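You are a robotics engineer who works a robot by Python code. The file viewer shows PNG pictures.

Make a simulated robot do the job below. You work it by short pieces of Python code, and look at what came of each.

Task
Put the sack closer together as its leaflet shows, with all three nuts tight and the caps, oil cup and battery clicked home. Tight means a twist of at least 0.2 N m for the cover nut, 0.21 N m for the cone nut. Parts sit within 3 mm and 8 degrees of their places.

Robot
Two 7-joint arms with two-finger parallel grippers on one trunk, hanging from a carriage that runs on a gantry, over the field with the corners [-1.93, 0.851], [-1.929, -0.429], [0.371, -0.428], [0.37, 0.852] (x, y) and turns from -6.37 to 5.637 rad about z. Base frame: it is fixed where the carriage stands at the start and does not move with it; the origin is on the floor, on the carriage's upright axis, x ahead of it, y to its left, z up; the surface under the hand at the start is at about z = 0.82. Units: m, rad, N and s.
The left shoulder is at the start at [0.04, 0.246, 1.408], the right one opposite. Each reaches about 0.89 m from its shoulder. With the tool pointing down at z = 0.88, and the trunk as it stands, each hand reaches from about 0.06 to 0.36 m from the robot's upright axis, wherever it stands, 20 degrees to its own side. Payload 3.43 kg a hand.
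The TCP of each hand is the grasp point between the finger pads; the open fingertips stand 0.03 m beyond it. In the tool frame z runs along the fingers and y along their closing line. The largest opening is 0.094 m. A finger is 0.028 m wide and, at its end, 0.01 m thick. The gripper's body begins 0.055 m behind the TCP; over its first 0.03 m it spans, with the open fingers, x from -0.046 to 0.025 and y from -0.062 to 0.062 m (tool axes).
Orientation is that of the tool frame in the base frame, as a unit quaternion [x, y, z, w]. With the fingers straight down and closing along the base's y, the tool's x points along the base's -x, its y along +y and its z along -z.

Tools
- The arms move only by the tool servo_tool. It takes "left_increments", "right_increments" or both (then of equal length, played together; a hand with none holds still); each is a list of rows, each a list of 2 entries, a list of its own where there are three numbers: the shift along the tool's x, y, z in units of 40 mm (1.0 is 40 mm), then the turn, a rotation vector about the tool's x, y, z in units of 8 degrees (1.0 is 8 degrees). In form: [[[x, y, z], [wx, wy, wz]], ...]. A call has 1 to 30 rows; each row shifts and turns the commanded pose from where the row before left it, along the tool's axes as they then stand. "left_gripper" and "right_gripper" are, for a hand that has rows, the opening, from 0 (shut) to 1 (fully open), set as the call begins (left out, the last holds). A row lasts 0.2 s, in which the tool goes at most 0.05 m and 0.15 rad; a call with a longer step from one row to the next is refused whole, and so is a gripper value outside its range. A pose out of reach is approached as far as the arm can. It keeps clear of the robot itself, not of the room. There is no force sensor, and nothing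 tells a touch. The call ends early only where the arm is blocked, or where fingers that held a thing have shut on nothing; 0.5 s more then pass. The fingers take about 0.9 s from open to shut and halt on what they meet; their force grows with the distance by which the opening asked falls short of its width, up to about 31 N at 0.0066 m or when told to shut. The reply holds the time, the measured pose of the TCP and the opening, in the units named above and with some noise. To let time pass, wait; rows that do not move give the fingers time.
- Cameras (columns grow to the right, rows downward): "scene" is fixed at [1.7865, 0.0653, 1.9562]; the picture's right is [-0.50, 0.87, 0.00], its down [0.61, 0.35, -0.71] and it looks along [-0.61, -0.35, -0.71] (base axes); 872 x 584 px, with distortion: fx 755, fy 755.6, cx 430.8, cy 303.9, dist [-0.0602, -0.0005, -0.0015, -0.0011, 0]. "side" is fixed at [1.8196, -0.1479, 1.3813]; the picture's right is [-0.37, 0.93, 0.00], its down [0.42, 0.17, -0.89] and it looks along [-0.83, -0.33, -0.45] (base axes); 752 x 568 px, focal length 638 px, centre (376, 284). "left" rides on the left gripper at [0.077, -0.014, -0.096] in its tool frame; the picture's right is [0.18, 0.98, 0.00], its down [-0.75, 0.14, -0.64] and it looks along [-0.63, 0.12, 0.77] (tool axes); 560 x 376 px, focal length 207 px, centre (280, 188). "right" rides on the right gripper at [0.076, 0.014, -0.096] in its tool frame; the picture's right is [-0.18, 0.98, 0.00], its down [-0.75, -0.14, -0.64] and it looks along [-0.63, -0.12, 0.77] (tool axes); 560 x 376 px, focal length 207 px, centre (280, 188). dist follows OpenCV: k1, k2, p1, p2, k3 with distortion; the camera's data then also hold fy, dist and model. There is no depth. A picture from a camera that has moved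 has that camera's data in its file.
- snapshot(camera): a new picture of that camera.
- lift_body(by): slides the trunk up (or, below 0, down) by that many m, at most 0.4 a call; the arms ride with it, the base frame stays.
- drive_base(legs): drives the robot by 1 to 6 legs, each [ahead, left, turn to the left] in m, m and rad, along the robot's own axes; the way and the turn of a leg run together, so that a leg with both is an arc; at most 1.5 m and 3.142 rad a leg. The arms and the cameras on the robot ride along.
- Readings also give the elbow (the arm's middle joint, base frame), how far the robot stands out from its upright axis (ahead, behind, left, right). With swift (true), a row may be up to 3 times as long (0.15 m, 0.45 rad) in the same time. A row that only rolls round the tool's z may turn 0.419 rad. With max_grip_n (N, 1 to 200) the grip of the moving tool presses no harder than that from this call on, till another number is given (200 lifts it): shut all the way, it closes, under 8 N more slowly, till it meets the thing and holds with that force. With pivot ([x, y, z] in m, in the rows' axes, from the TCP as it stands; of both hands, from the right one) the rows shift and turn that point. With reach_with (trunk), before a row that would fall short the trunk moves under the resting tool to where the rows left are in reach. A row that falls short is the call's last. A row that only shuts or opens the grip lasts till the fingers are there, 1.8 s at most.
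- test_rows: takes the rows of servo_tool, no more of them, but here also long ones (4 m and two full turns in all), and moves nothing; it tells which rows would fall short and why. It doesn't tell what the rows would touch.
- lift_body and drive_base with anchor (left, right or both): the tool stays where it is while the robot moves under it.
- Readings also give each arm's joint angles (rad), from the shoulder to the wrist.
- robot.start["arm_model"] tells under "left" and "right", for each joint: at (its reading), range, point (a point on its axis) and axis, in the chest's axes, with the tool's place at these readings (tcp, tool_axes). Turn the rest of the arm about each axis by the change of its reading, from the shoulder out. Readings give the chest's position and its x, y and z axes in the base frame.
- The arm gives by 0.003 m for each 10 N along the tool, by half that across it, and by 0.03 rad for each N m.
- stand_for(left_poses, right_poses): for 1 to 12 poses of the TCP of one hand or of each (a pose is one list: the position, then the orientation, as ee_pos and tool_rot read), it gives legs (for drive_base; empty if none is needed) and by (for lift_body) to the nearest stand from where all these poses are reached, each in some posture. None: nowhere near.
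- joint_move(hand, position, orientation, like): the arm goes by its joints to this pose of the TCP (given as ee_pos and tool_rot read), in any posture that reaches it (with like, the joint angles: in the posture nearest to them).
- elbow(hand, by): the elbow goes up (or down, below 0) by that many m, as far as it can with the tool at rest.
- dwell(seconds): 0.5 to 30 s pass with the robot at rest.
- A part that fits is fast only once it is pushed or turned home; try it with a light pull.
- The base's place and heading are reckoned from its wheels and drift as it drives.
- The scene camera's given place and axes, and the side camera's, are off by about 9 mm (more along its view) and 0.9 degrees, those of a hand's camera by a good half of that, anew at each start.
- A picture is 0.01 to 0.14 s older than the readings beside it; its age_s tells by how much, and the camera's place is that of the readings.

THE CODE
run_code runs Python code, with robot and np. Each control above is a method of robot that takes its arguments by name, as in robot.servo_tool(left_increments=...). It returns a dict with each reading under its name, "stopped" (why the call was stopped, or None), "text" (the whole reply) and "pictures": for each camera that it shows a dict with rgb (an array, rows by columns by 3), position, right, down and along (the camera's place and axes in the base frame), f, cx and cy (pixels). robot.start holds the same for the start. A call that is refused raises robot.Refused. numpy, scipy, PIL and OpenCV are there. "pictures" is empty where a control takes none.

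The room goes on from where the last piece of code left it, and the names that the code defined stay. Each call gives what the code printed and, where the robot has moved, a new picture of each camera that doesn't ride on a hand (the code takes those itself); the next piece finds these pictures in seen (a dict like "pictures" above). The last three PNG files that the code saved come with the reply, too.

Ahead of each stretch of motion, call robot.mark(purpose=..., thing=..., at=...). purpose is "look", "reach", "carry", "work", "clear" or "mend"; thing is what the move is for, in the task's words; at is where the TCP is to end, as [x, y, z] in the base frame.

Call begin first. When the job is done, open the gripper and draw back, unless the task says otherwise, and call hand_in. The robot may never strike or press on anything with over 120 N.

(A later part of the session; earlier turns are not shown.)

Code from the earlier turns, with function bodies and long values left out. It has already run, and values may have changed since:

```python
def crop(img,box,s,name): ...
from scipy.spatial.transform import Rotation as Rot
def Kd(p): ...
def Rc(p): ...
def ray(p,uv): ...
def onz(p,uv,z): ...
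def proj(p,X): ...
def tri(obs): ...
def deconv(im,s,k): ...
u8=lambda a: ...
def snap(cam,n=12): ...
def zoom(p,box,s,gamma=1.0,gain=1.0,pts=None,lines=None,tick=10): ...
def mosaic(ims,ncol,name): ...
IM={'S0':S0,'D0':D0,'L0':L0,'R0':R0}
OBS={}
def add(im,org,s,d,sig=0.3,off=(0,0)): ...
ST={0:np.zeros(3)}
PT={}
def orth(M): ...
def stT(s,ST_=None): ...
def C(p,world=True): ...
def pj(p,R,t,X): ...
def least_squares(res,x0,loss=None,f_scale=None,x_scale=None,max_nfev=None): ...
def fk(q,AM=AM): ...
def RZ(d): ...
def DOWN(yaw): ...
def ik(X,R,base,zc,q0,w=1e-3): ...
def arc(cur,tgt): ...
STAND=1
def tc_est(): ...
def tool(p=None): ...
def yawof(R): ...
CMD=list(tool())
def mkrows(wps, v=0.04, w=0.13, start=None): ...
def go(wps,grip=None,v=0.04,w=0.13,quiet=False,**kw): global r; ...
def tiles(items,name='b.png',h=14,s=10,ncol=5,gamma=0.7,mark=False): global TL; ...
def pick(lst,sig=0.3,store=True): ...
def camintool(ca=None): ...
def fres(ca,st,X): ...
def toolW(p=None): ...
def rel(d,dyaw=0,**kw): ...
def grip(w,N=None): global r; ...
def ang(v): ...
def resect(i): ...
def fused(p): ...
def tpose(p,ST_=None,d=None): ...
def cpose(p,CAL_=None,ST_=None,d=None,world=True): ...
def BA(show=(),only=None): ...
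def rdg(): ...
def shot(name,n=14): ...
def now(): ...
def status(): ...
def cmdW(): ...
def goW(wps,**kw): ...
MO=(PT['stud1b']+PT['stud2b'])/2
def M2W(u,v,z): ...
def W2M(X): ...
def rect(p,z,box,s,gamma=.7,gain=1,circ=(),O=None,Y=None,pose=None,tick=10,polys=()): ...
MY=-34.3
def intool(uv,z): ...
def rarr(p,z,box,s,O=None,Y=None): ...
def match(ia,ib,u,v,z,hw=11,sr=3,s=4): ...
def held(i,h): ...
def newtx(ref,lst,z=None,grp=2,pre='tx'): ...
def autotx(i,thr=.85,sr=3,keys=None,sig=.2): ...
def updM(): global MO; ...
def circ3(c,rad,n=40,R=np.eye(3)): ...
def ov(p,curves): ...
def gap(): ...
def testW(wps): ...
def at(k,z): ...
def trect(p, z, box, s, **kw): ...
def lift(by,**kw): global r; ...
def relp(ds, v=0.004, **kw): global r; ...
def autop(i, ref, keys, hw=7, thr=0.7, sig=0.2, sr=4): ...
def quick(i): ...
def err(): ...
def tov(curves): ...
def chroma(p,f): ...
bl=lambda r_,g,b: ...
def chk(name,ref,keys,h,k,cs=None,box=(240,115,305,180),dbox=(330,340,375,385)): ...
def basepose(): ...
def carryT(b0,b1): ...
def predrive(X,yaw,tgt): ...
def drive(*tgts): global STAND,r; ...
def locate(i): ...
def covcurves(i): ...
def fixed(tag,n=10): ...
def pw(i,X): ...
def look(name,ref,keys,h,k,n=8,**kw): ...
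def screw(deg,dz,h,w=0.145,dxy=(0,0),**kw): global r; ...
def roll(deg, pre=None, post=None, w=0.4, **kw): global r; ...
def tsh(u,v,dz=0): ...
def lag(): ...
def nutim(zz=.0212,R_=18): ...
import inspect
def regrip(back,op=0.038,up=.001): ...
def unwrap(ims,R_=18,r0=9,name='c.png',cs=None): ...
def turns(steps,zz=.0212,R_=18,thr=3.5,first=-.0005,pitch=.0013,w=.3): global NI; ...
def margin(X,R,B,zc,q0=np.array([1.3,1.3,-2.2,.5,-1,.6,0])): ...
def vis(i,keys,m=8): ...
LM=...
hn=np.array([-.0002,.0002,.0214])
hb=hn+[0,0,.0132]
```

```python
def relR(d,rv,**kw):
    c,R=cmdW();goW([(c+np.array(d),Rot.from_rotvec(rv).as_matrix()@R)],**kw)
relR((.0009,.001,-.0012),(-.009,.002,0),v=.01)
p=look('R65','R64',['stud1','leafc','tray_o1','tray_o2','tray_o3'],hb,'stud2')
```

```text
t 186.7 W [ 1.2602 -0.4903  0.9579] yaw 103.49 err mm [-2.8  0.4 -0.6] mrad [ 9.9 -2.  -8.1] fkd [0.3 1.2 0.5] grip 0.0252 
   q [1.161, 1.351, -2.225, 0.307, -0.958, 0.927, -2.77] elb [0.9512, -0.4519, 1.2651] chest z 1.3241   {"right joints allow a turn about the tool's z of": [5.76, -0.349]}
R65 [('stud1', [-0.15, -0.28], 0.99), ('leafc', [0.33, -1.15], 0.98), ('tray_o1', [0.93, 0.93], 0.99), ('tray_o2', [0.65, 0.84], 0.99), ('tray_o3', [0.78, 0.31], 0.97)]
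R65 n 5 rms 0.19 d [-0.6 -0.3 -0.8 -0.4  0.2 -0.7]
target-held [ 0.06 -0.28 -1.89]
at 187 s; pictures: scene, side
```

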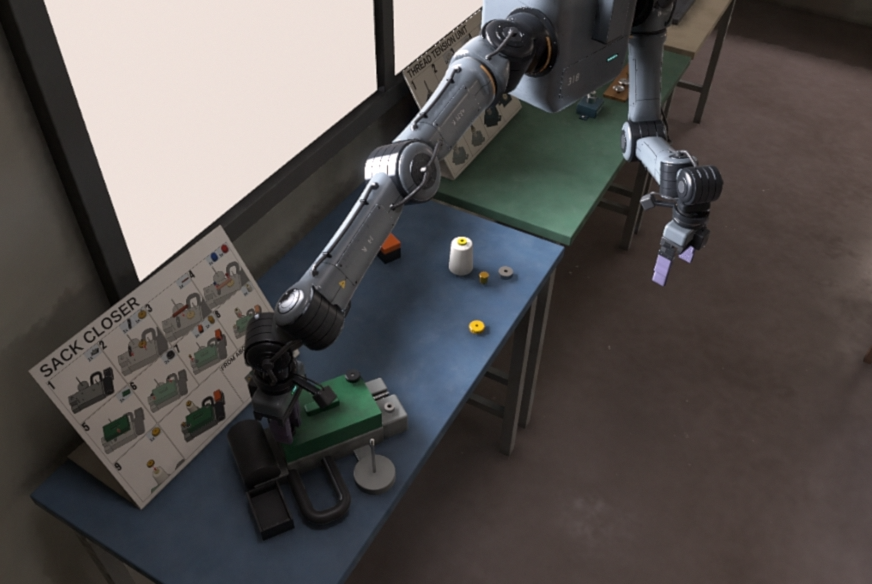

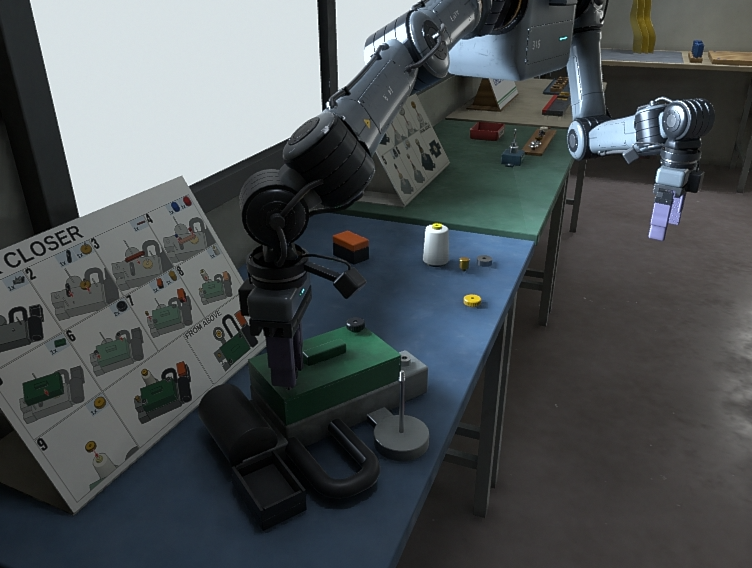

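```python
relp([(0,-.0002,-.0095)],v=.003)
p=look('R66','R65',['stud1','leafc','tray_o1','tray_o2','tray_o3'],hb,'stud2')
nutim().save('a.png')
```

```text
t 187.8 W [ 1.2591 -0.4903  0.9491] yaw 103.38 err mm [-3.8  0.6  0.1] mrad [ 10.2  -1.1 -10. ] fkd [1.1 0.5 0.4] grip 0.0252 
   q [1.127, 1.353, -2.211, 0.325, -0.911, 0.929, -2.724] elb [0.9493, -0.4505, 1.2673] chest z 1.3241   {"right joints allow a turn about the tool's z of": [5.76, -0.349]}
R66 [('stud1', [0.84, -1.08], 0.52), ('leafc', [-0.71, -0.73], 0.97), ('tray_o1', [-0.06, 0.5], 0.99), ('tray_o2', [-0.25, 0.55], 0.99), ('tray_o3', [-0.08, 0.3], 0.97)]
R66 n 4 rms 0.2 d [ 0.1 -0.6 -0.7 -0.2 -0.5  0.4]
target-held [0.45 0.11 6.76]
at 188 s; pictures: scene, side, a.png
```

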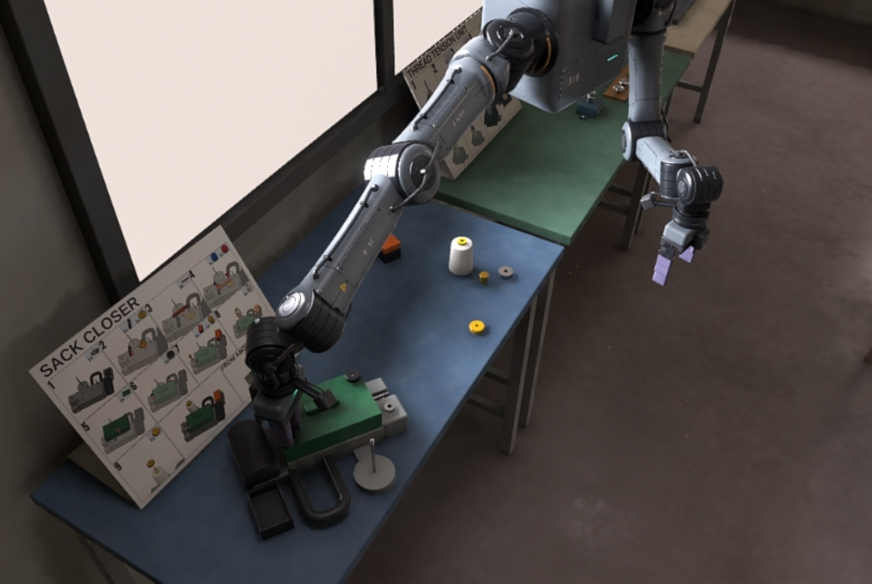

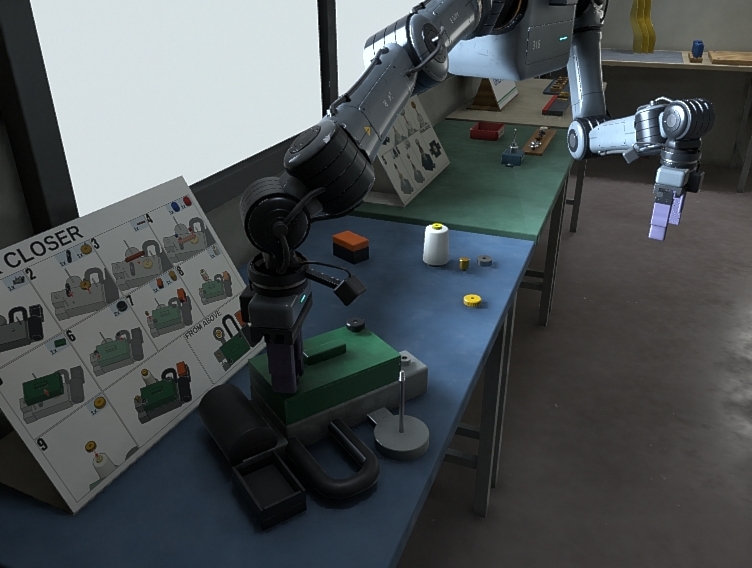

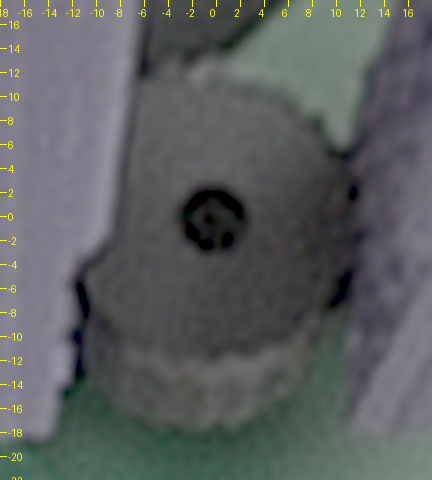

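```python
robot.mark(purpose='work',thing='cover nut',at=[float(x) for x in CMD[0]-[0,0,.005]])
n0=nutim()
roll(320,pre=(0,0,-.0014),w=.35);lag()
mosaic([n0,nutim()],2,'a.png')
```

```text
t 191.7 W [ 1.2591 -0.4912  0.9481] yaw 143.19 err mm [-3.9 -0.3  0.6] mrad [ 12.8   4.4 -13.2] fkd [1.2 1.8 0.7] grip 0.0241 
   q [1.026, 1.311, -2.157, 0.237, -0.913, 0.993, 2.854] elb [0.9479, -0.4438, 1.2495] chest z 1.3244   {"right joints allow a turn about the tool's z of": [0.175, -5.934]}
   lag cam/ee/fk [-12.1 -13.7 -13.9]
at 192 s; pictures: scene, side, a.png
```

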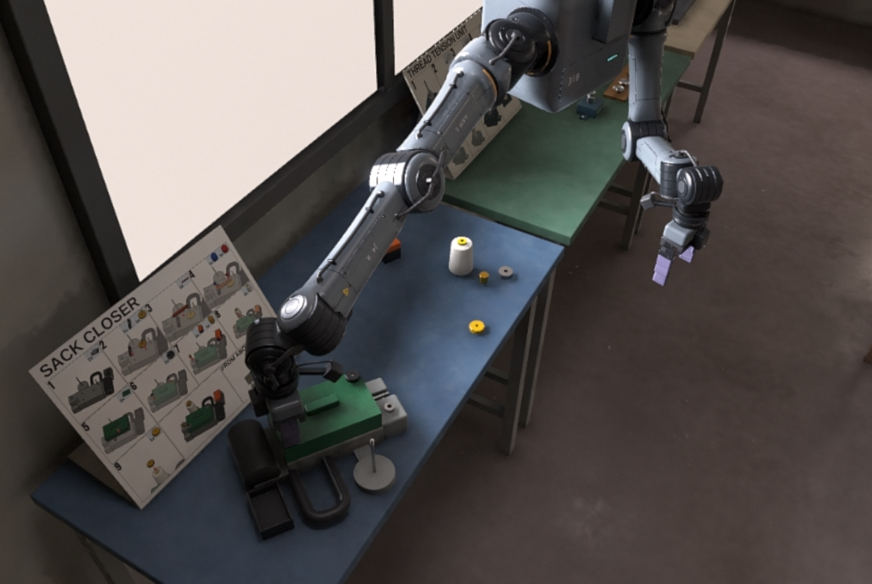

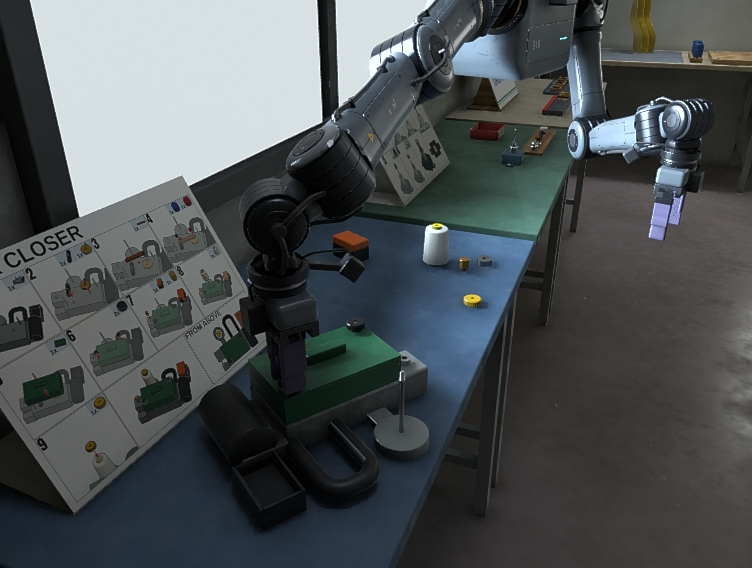

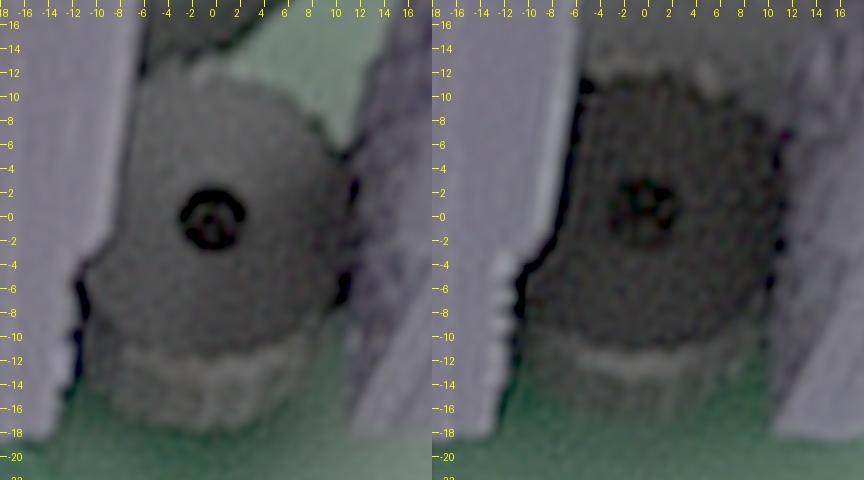

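```python
def regrip(back,op=0.038,up=0):
    if up: relp([(0,0,up)],grip=op,v=.01)
    else: grip(op)
    roll(-back);grip(0)
ims=[]
for k in range(2):
    regrip(322,up=.0005);ims.append(nutim())
    roll(322,pre=(0,0,-.0015),w=.38);l=lag();ims.append(nutim())
    if l.mean()>-3: break
mosaic(ims,2,'a.png')
```

```text
t 192.6 W [ 1.2606 -0.4903  0.9475] yaw 143.43 err mm [-2.4  0.6 -0.5] mrad [ 7.3  1.3 -9.2] fkd [0.4 1.9 0.1] grip 0.0382 
   q [1.025, 1.307, -2.159, 0.236, -0.909, 0.99, 2.855] elb [0.9504, -0.4441, 1.2517] chest z 1.3243   {"right joints allow a turn about the tool's z of": [0.175, -5.934]}
t 196.2 W [ 1.26   -0.4908  0.9477] yaw 105.88 err mm [-2.9  0.1 -0.4] mrad [10.4 -4.5 -1.3] fkd [ 0.5 -0.8 -0.2] grip 0.0382 
   q [1.237, 1.388, -2.318, 0.407, -0.864, 0.897, -2.714] elb [0.9511, -0.4583, 1.2757] chest z 1.323   {"right joints allow a turn about the tool's z of": [5.76, -0.349]}
t 196.9 W [ 1.2594 -0.4905  0.947 ] yaw 105.35 err mm [-3.6  0.3 -1.1] mrad [  9.7  -4.4 -10.4] fkd [0.4 1.1 1.1] grip 0.0243 
   q [1.241, 1.388, -2.314, 0.408, -0.871, 0.894, -2.712] elb [0.953, -0.4602, 1.2747] chest z 1.323   {"right joints allow a turn about the tool's z of": [5.76, -0.349]}
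t 200.7 W [ 1.2594 -0.4907  0.9463] yaw 143.72 err mm [-3.6  0.2 -0.2] mrad [ 9.2 -3.4 -4.1] fkd [-0.1  1.  -0.2] grip 0.0238 
   q [1.016, 1.309, -2.121, 0.234, -0.937, 0.965, 2.82] elb [0.9492, -0.4451, 1.2516] chest z 1.3235   {"right joints allow a turn about the tool's z of": [0.175, -5.934]}
   lag cam/ee/fk [-4.2 -3.5 -4.4]
t 201.6 W [ 1.2601 -0.4897  0.9463] yaw 143.75 err mm [-2.9  1.2 -0.8] mrad [ 8.  -3.3 -3.6] fkd [0.  0.8 0.2] grip 0.0379 
   q [1.016, 1.306, -2.129, 0.23, -0.929, 0.972, 2.829] elb [0.946, -0.4451, 1.2502] chest z 1.3235   {"right joints allow a turn about the tool's z of": [0.175, -5.934]}
t 205.1 W [ 1.2601 -0.4904  0.9462] yaw 105.82 err mm [-2.8  0.4 -0.8] mrad [ 9.4 -3.5 -2.2] fkd [1.  0.5 0.6] grip 0.0379 
   q [1.201, 1.377, -2.288, 0.387, -0.867, 0.906, -2.719] elb [0.9539, -0.46, 1.2709] chest z 1.3231   {"right joints allow a turn about the tool's z of": [5.76, -0.349]}
t 205.8 W [ 1.2589 -0.4908  0.9461] yaw 105.81 err mm [-4.   0.1 -1. ] mrad [ 7.7 -2.4 -2.4] fkd [1.3 1.6 0.9] grip 0.0243 
   q [1.203, 1.377, -2.288, 0.387, -0.871, 0.908, -2.721] elb [0.9519, -0.4586, 1.2719] chest z 1.3231   {"right joints allow a turn about the tool's z of": [5.76, -0.349]}
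t 209.8 W [ 1.2592 -0.4908  0.9456] yaw 143.12 err mm [-3.7  0.1  0. ] mrad [  7.6  -2.9 -14.5] fkd [1.3 1.1 0. ] grip 0.0242 
   q [1.002, 1.3, -2.126, 0.216, -0.925, 0.984, 2.84] elb [0.9501, -0.4436, 1.2455] chest z 1.3228   {"right joints allow a turn about the tool's z of": [0.175, -5.934]}
   lag cam/ee/fk [-15.4 -13.6 -14.2]
at 210 s; pictures: scene, side, a.png
```

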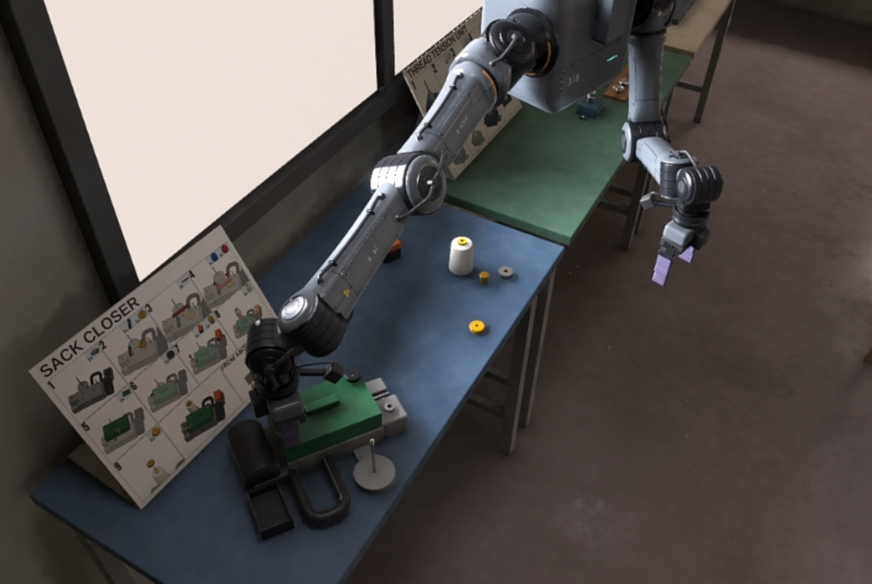

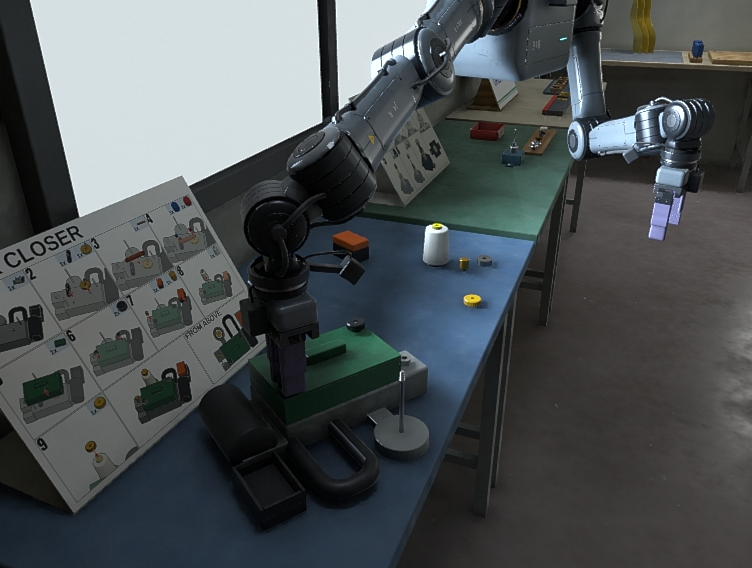

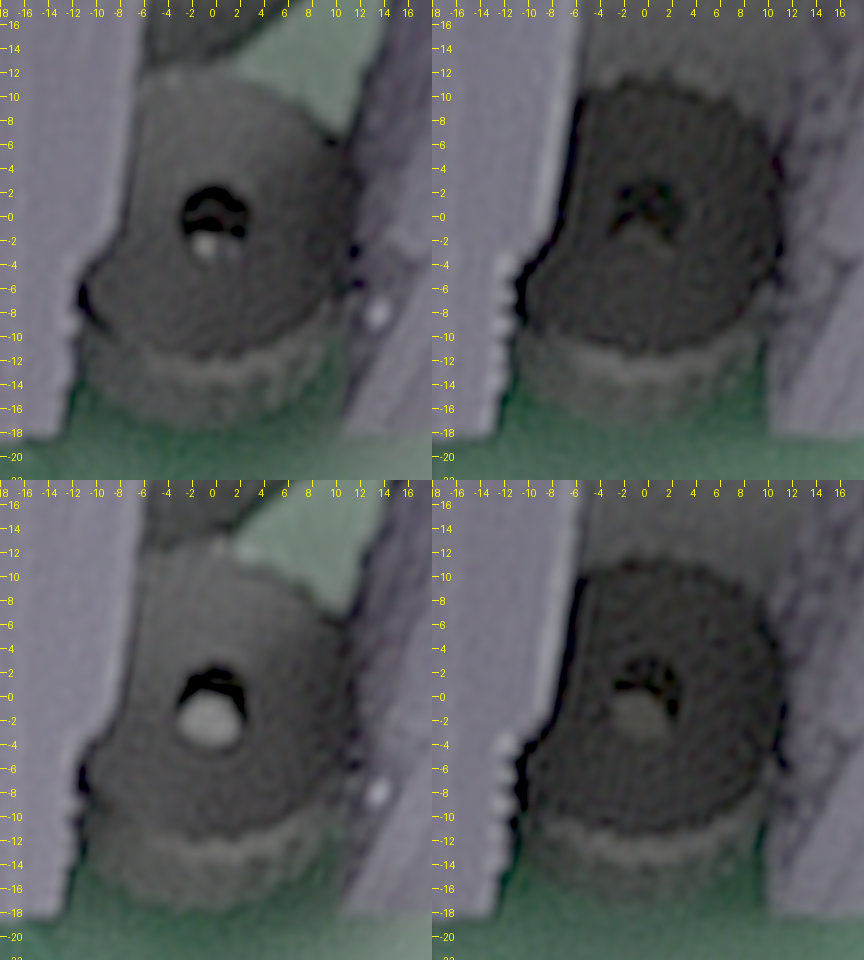

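```python
regrip(322,up=.0003);ims=[nutim()]
roll(322,pre=(0,0,-.0016),w=.38);l=lag();ims.append(nutim())
mosaic(ims,2,'a.png');unwrap(ims,cs=[(0,0),(0,0)])
```

```text
t 210.7 W [ 1.2603 -0.4903  0.945 ] yaw 143.55 err mm [-2.7  0.6 -0.9] mrad [ 8.2 -1.6 -7. ] fkd [0.3 1.6 0.9] grip 0.0381 
   q [1.002, 1.299, -2.126, 0.216, -0.925, 0.984, 2.834] elb [0.9468, -0.4404, 1.2475] chest z 1.3228   {"right joints allow a turn about the tool's z of": [0.175, -5.934]}
t 214.3 W [ 1.2596 -0.4909  0.9455] yaw 105.84 err mm [-3.4 -0.  -0.3] mrad [ 9.1 -1.  -2. ] fkd [0.6 2.4 1.3] grip 0.0381 
   q [1.243, 1.388, -2.34, 0.419, -0.838, 0.906, -2.686] elb [0.9528, -0.4613, 1.2761] chest z 1.3246   {"right joints allow a turn about the tool's z of": [5.76, -0.349]}
t 215.2 W [ 1.2594 -0.4914  0.946 ] yaw 105.77 err mm [-3.5 -0.5  0.1] mrad [ 8.6 -0.  -3.2] fkd [1.2 0.6 0.7] grip 0.025 
   q [1.239, 1.386, -2.344, 0.415, -0.836, 0.909, -2.684] elb [0.9528, -0.4613, 1.2761] chest z 1.3246   {"right joints allow a turn about the tool's z of": [5.76, -0.349]}
t 219.0 W [ 1.2599 -0.491   0.9442] yaw 143.52 err mm [-3.1 -0.1 -0. ] mrad [ 8.3 -3.1 -7.5] fkd [0.7 1.9 1.2] grip 0.0241 
   q [1.005, 1.307, -2.122, 0.234, -0.918, 0.972, 2.841] elb [0.9479, -0.444, 1.2498] chest z 1.3243   {"right joints allow a turn about the tool's z of": [0.175, -5.934]}
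   lag cam/ee/fk [-7.2 -7.3 -7.9]
at 219 s; pictures: scene, side, a.png, c.png
```

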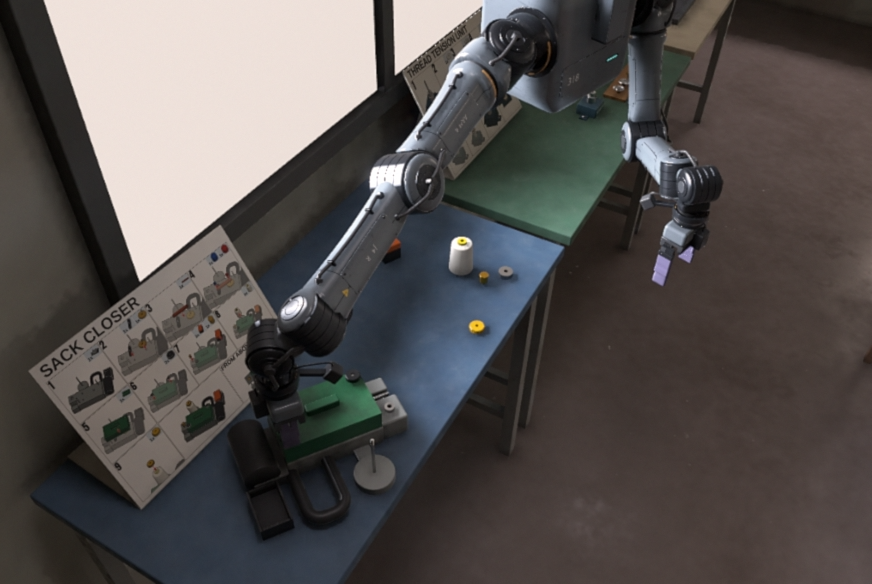

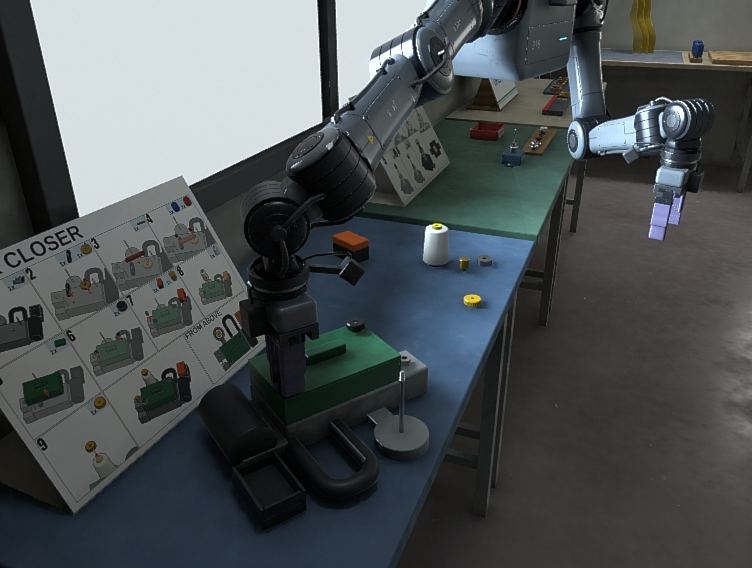

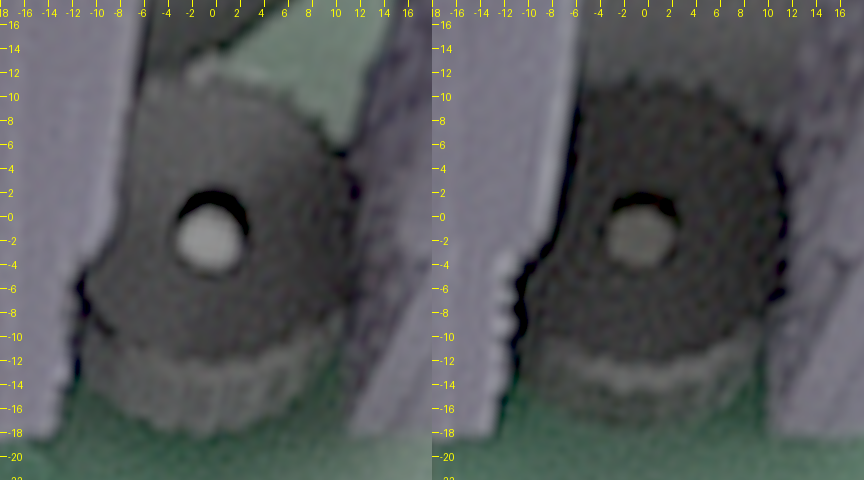

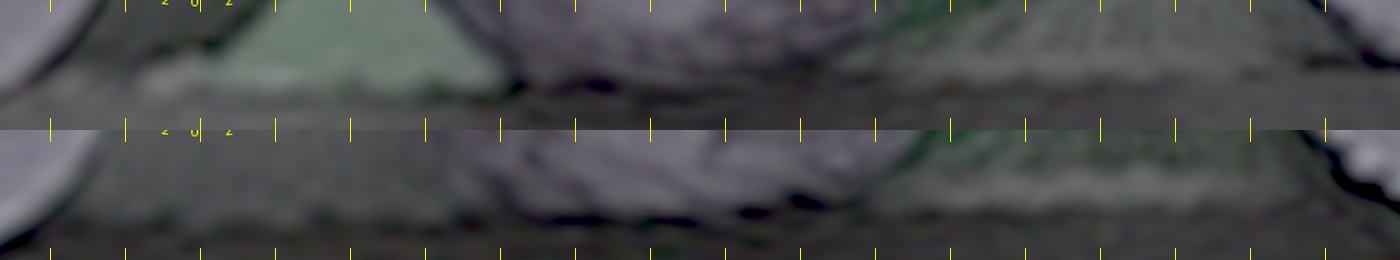

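```python
regrip(322,up=-.0005)
turns((125,50,50,50,47),thr=0.5,first=0)
unwrap(NI,cs=[(0,0)]*len(NI))
```

```text
t 220.0 W [ 1.2599 -0.49    0.9438] yaw 143.54 err mm [-3.   0.9  0. ] mrad [ 8.4 -2.9 -7.2] fkd [0.3 1.2 0.7] grip 0.038 
   q [1.002, 1.306, -2.117, 0.234, -0.92, 0.969, 2.84] elb [0.9479, -0.444, 1.2498] chest z 1.3243   {"right joints allow a turn about the tool's z of": [0.175, -5.934]}
t 223.5 W [ 1.2601 -0.4903  0.9436] yaw 105.76 err mm [-2.8  0.6 -0.1] mrad [13.6 -2.5 -3.3] fkd [0.7 0.  1.3] grip 0.038 
   q [1.19, 1.381, -2.292, 0.398, -0.836, 0.915, -2.691] elb [0.9503, -0.4584, 1.2698] chest z 1.3245   {"right joints allow a turn about the tool's z of": [5.76, -0.349]}
t 224.5 W [ 1.2591 -0.4904  0.9429] yaw 105.70 err mm [-3.8  0.5 -0.8] mrad [14.4  0.4 -4.4] fkd [0.6 1.4 1.3] grip 0.0248 
   q [1.19, 1.379, -2.292, 0.398, -0.838, 0.916, -2.691] elb [0.9503, -0.4584, 1.2698] chest z 1.3245   {"right joints allow a turn about the tool's z of": [5.76, -0.349]}
   lag cam/ee/fk [-5.2 -4.6 -3.5]
t 226.9 W [ 1.2592 -0.4907  0.9426] yaw 340.77 err mm [-3.8  0.1 -0.7] mrad [11.   2.2 -3.2] fkd [ 0.8 -0.2  0.2] grip 0.024 
   q [1.018, 1.314, -2.149, 0.253, -0.894, 0.979, -0.576] elb [0.9474, -0.4455, 1.2505] chest z 1.3235   {"right joints allow a turn about the tool's z of": [3.491, -2.618]}
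   lag cam/ee/fk [-3.4 -3.1 -3.1]
t 228.3 W [ 1.26   -0.4901  0.9424] yaw 290.75 err mm [-3.   0.7 -0.7] mrad [12.6  3.3 -3.6] fkd [-0.4 -0.3 -0.4] grip 0.0239 
   q [0.984, 1.297, -2.136, 0.22, -0.888, 1.007, 0.3] elb [0.9449, -0.4437, 1.2465] chest z 1.3237   {"right joints allow a turn about the tool's z of": [2.618, -3.491]}
   lag cam/ee/fk [-4.4 -3.  -3.2]
t 229.6 W [ 1.2603 -0.4902  0.9426] yaw 241.23 err mm [-2.7  0.6 -0.4] mrad [8.2 0.2 4.8] fkd [ 1.  -0.2  0.5] grip 0.0254 
   q [1.023, 1.314, -2.154, 0.255, -0.894, 0.977, 1.162] elb [0.949, -0.4443, 1.2495] chest z 1.3233   {"right joints allow a turn about the tool's z of": [1.745, -4.363]}
   lag cam/ee/fk [4.6 4.  5.8]
turned 225 None
at 230 s; pictures: scene, side, b.png, c.png
```

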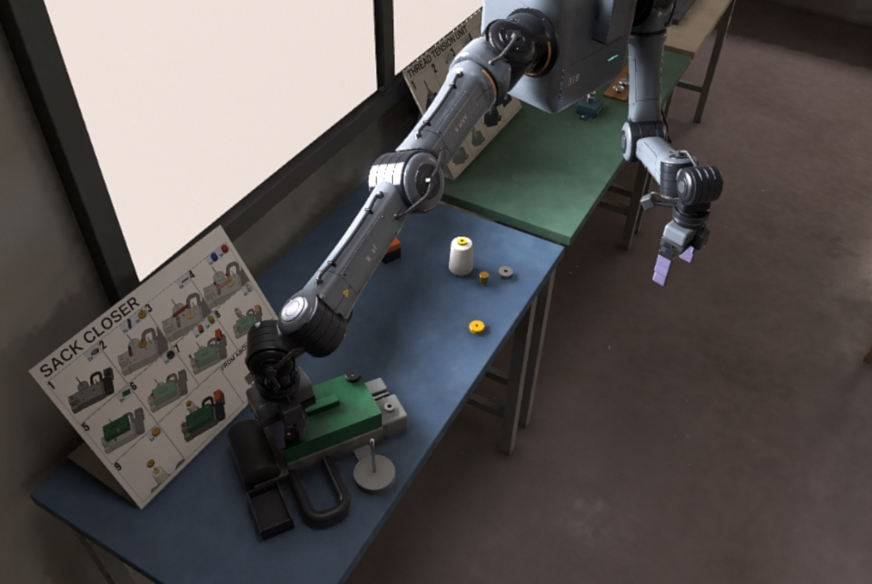

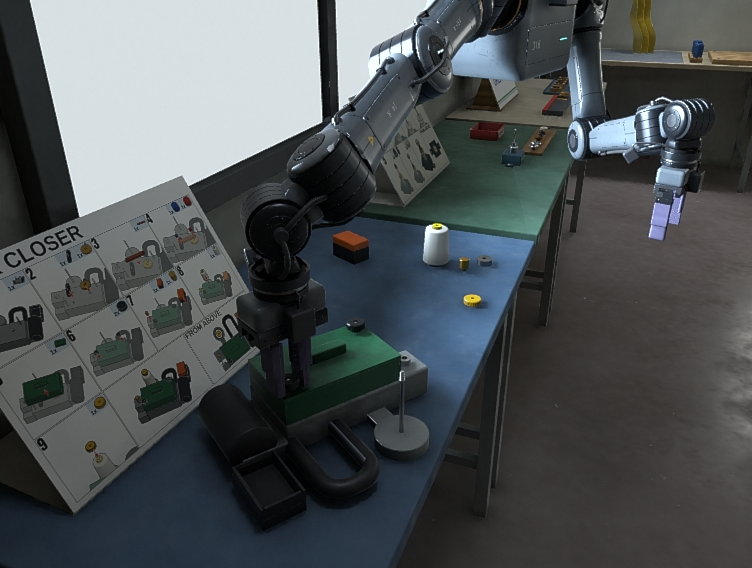

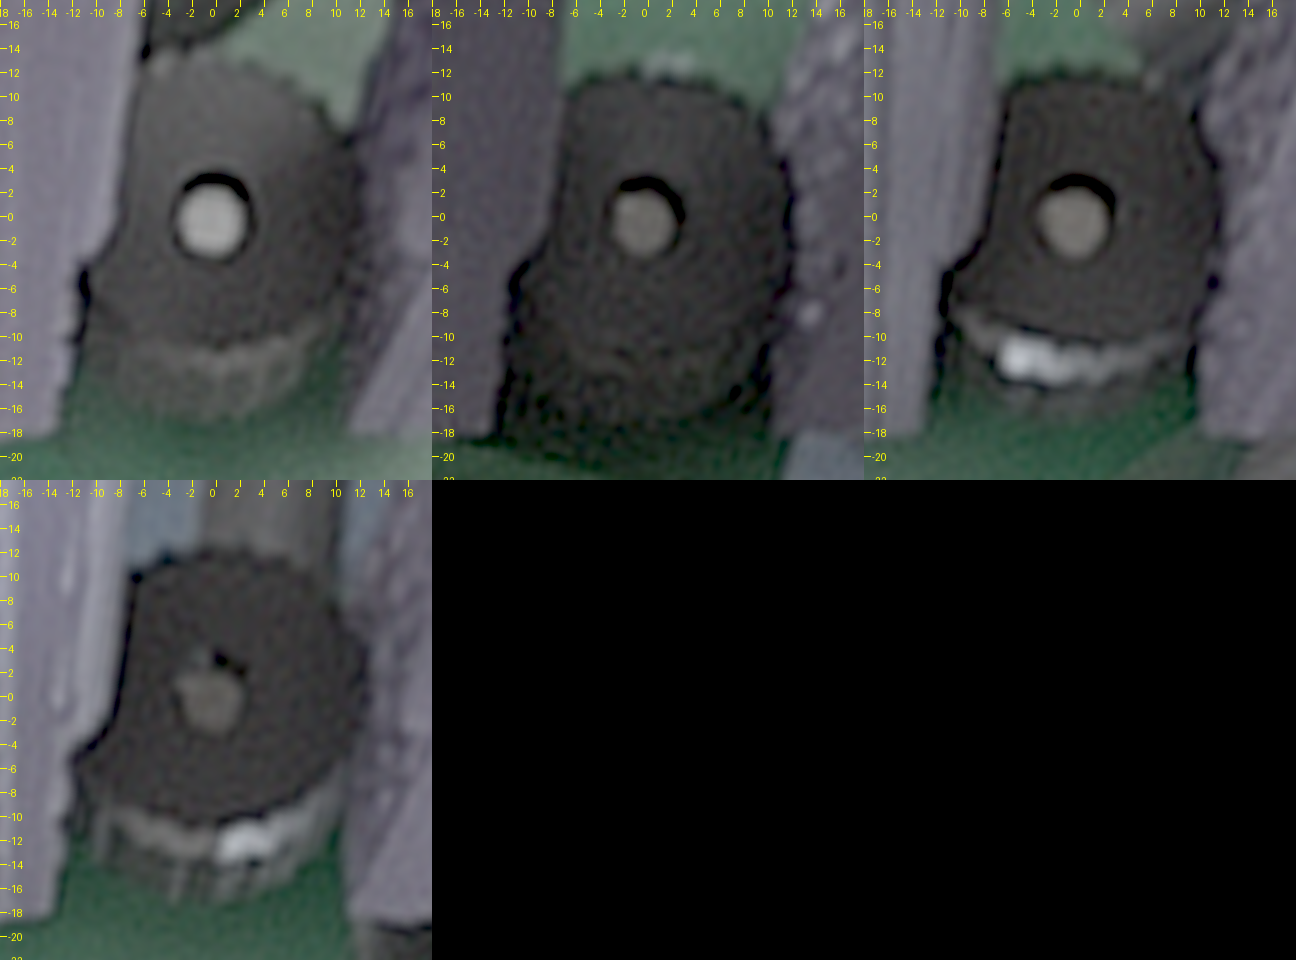

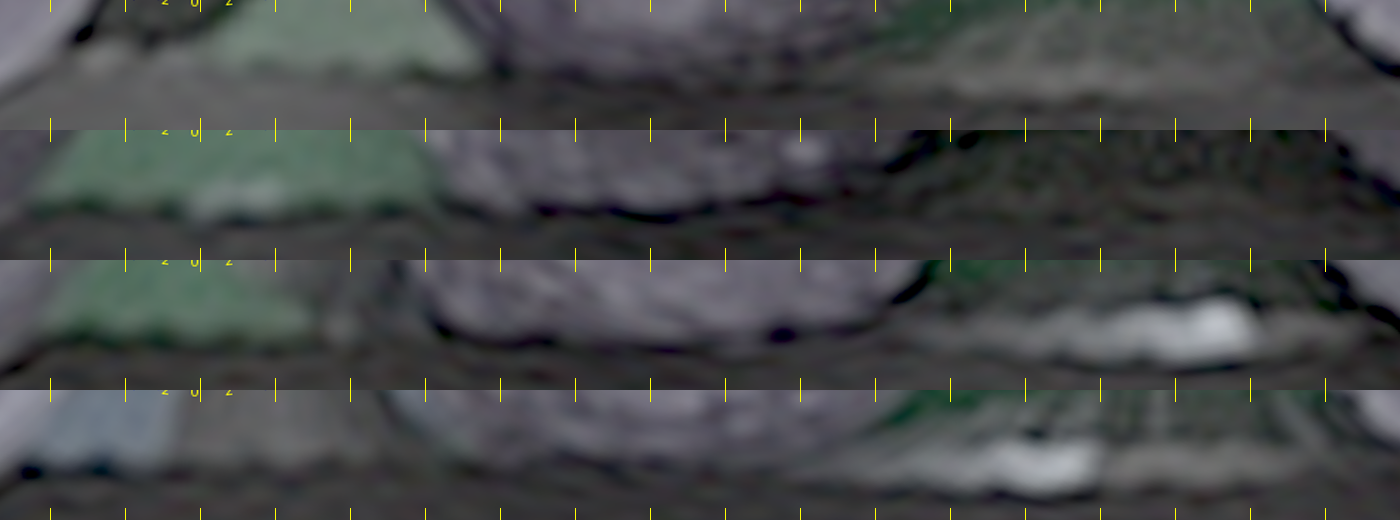

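```python
NI0=NI
turns((25,),first=0,pitch=0,w=.15)
unwrap([NI0[1],NI0[2]]+NI,cs=[(0,0)]*4)
```

```text
lag cam/ee/fk [4.6 4.  5.8]
t 230.9 W [ 1.2603 -0.4906  0.9426] yaw 215.58 err mm [-2.7  0.3 -0.4] mrad [ 7.3 -1.1 -6.5] fkd [-0.5 -0.8  0.1] grip 0.0251 
   q [1.016, 1.314, -2.147, 0.257, -0.89, 0.976, 1.613] elb [0.95, -0.4472, 1.2498] chest z 1.3244   {"right joints allow a turn about the tool's z of": [1.396, -4.712]}
   lag cam/ee/fk [-6.6 -7.3 -5.7]
turned 25 None
at 231 s; pictures: scene, side, b.png, c.png
```

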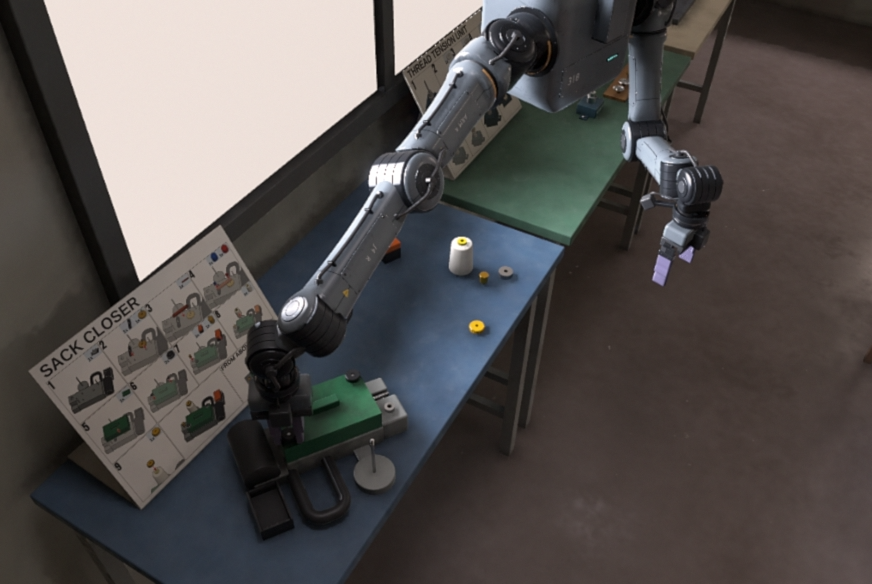

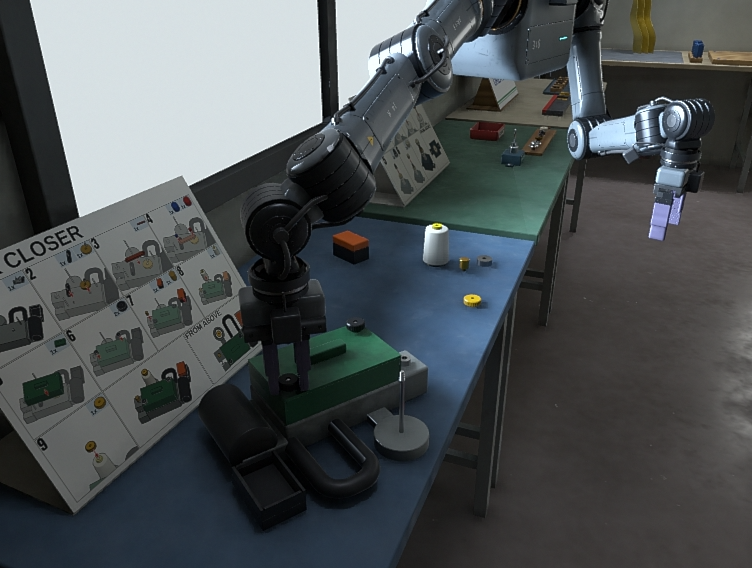

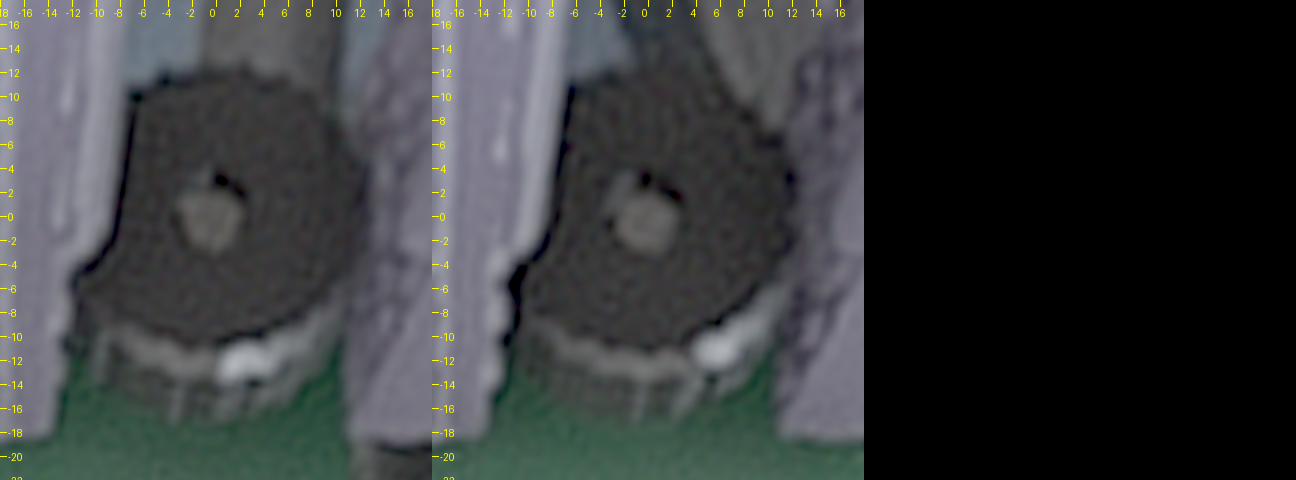

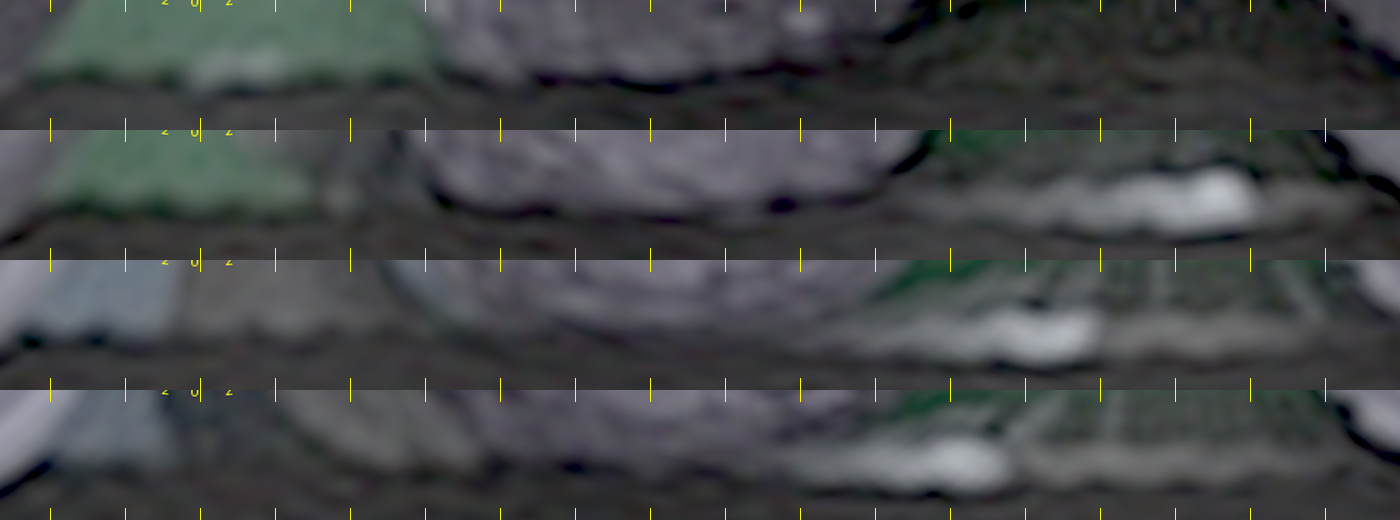

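```python
NI0=NI
turns((20,),first=0,pitch=0,w=.15)
unwrap(NI0+NI[1:],cs=[(0,0)]*4)
```

```text
lag cam/ee/fk [-6.6 -7.3 -5.7]
t 232.1 W [ 1.2606 -0.4909  0.9426] yaw 196.38 err mm [-2.4 -0.  -0.4] mrad [ 8.6 -0.2  7.6] fkd [-0.3 -1.2  0.2] grip 0.0252 
   q [0.984, 1.297, -2.138, 0.222, -0.887, 1.002, 1.95] elb [0.947, -0.4436, 1.247] chest z 1.3244   {"right joints allow a turn about the tool's z of": [1.047, -5.061]}
   lag cam/ee/fk [7.4 8.5 6.9]
turned 20 None
at 232 s; pictures: scene, side, b.png, c.png
```

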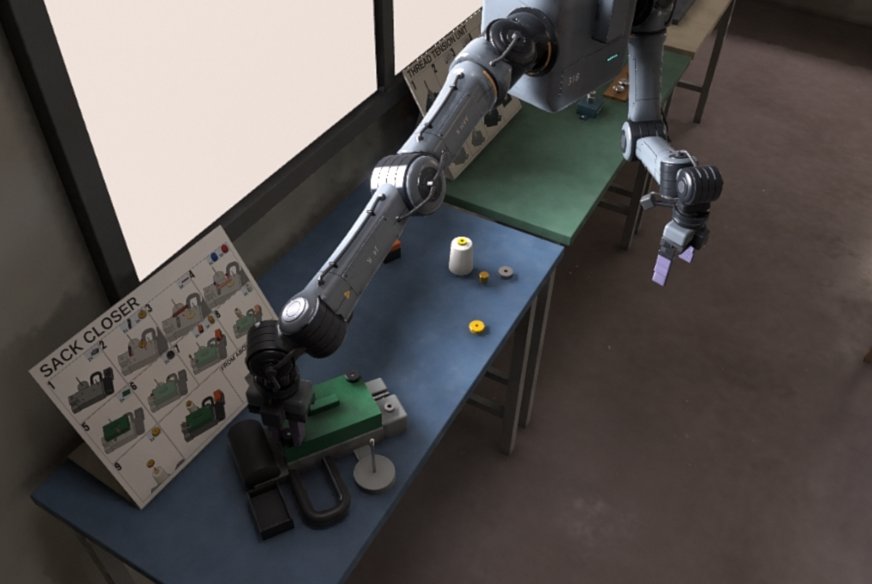

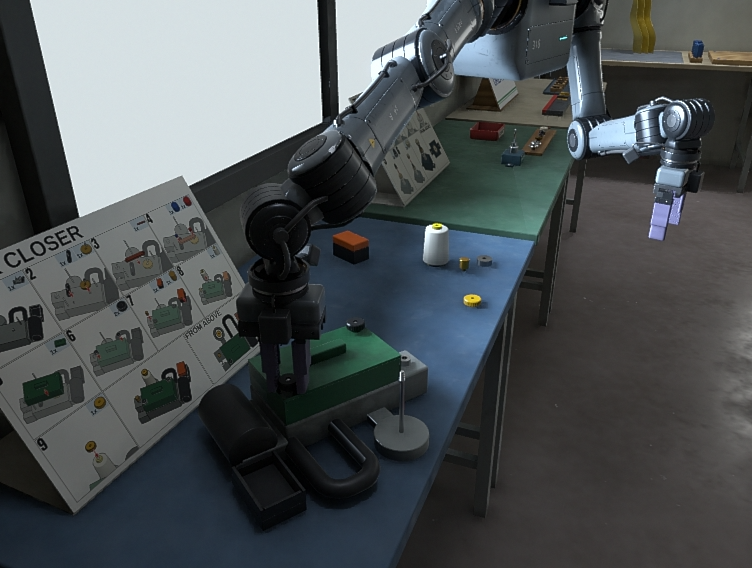

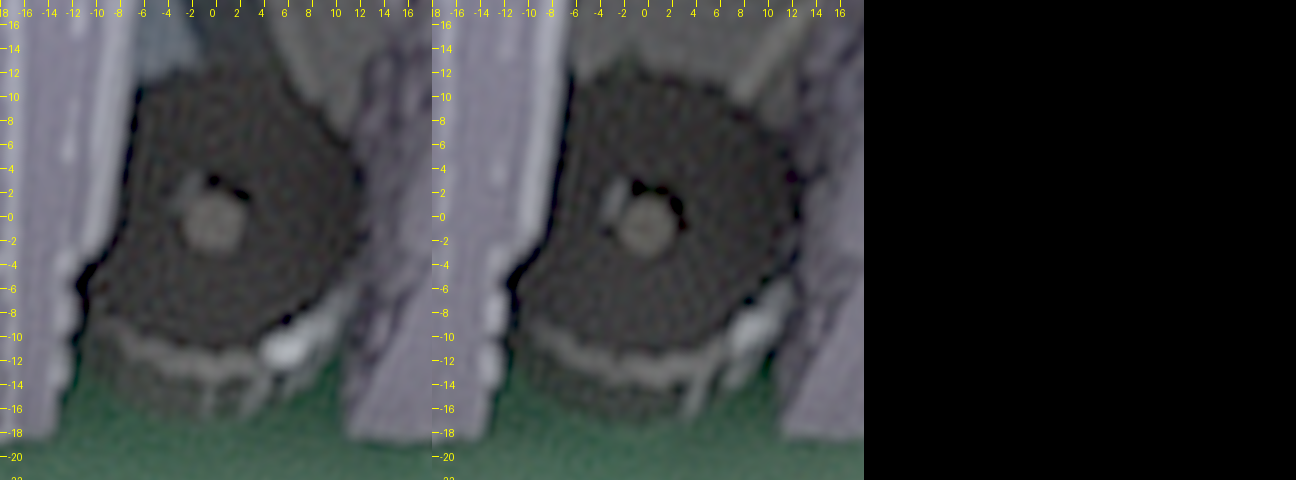

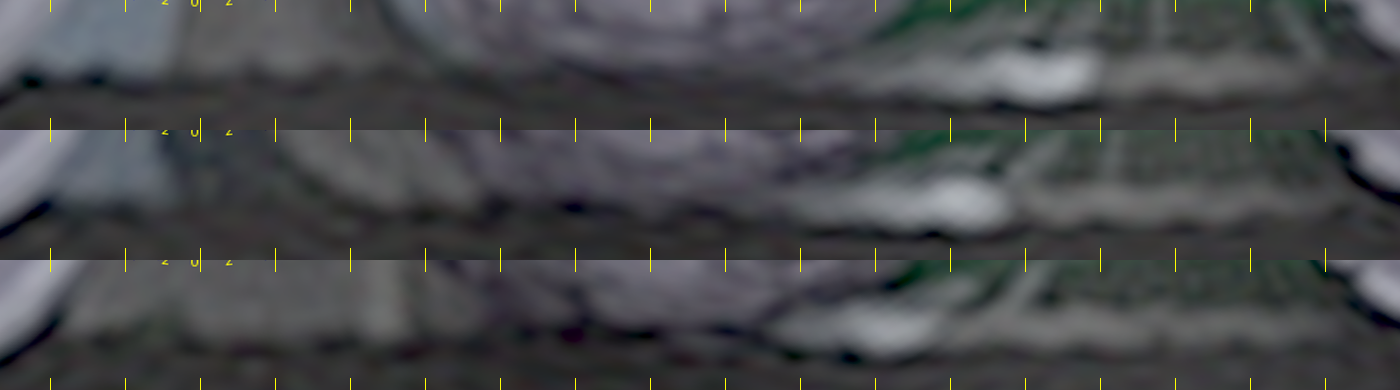

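```python
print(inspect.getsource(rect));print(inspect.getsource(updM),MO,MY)
ims=[rect(IM[i],.8517,(95,45,185,160),7,tick=5,gamma=.5) for i in ('R62','R63')]
ims+=[rect(IM[i],.8517,(95,45,185,160),7,tick=5,gamma=.5) for i in ('Sn1','Dn1')]
mosaic(ims,2,'a.png')
zoom(IM['R61'],(150,0,450,200),4.5,.7).save('b.png')
print([k for k in PT])
```

```text
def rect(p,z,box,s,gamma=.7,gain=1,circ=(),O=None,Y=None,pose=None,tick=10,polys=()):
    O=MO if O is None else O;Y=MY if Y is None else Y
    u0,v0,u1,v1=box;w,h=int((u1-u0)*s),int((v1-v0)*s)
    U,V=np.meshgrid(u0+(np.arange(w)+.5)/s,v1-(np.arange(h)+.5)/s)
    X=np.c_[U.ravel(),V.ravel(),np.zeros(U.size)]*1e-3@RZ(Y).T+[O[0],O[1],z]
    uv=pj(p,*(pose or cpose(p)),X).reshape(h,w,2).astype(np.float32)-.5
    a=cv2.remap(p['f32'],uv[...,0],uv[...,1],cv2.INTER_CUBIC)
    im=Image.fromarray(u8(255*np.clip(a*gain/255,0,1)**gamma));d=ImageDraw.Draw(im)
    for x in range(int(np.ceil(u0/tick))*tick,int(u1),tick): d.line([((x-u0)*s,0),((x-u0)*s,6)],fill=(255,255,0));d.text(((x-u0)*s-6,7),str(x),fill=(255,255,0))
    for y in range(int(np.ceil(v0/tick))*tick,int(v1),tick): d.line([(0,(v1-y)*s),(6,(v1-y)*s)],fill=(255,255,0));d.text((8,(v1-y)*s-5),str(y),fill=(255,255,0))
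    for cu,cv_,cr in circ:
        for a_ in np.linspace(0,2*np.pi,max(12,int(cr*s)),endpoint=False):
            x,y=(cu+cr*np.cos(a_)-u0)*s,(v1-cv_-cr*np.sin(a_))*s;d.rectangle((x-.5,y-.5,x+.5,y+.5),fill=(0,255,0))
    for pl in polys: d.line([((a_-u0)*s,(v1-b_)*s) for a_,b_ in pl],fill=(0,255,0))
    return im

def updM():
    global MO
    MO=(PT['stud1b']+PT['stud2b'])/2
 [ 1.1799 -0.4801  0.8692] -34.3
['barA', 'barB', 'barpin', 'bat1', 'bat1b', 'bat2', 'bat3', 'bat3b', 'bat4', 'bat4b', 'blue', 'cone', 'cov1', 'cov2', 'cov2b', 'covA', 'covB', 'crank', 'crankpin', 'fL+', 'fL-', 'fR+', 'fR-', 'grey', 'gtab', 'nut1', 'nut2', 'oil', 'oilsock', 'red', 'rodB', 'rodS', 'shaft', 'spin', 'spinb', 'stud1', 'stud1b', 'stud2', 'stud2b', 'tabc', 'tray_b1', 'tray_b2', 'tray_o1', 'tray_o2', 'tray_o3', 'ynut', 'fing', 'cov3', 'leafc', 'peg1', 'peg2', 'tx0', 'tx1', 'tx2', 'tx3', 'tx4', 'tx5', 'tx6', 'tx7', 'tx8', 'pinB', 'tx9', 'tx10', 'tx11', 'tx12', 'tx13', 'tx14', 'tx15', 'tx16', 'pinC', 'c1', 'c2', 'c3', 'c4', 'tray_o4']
at 232 s; pictures: a.png, b.png
```

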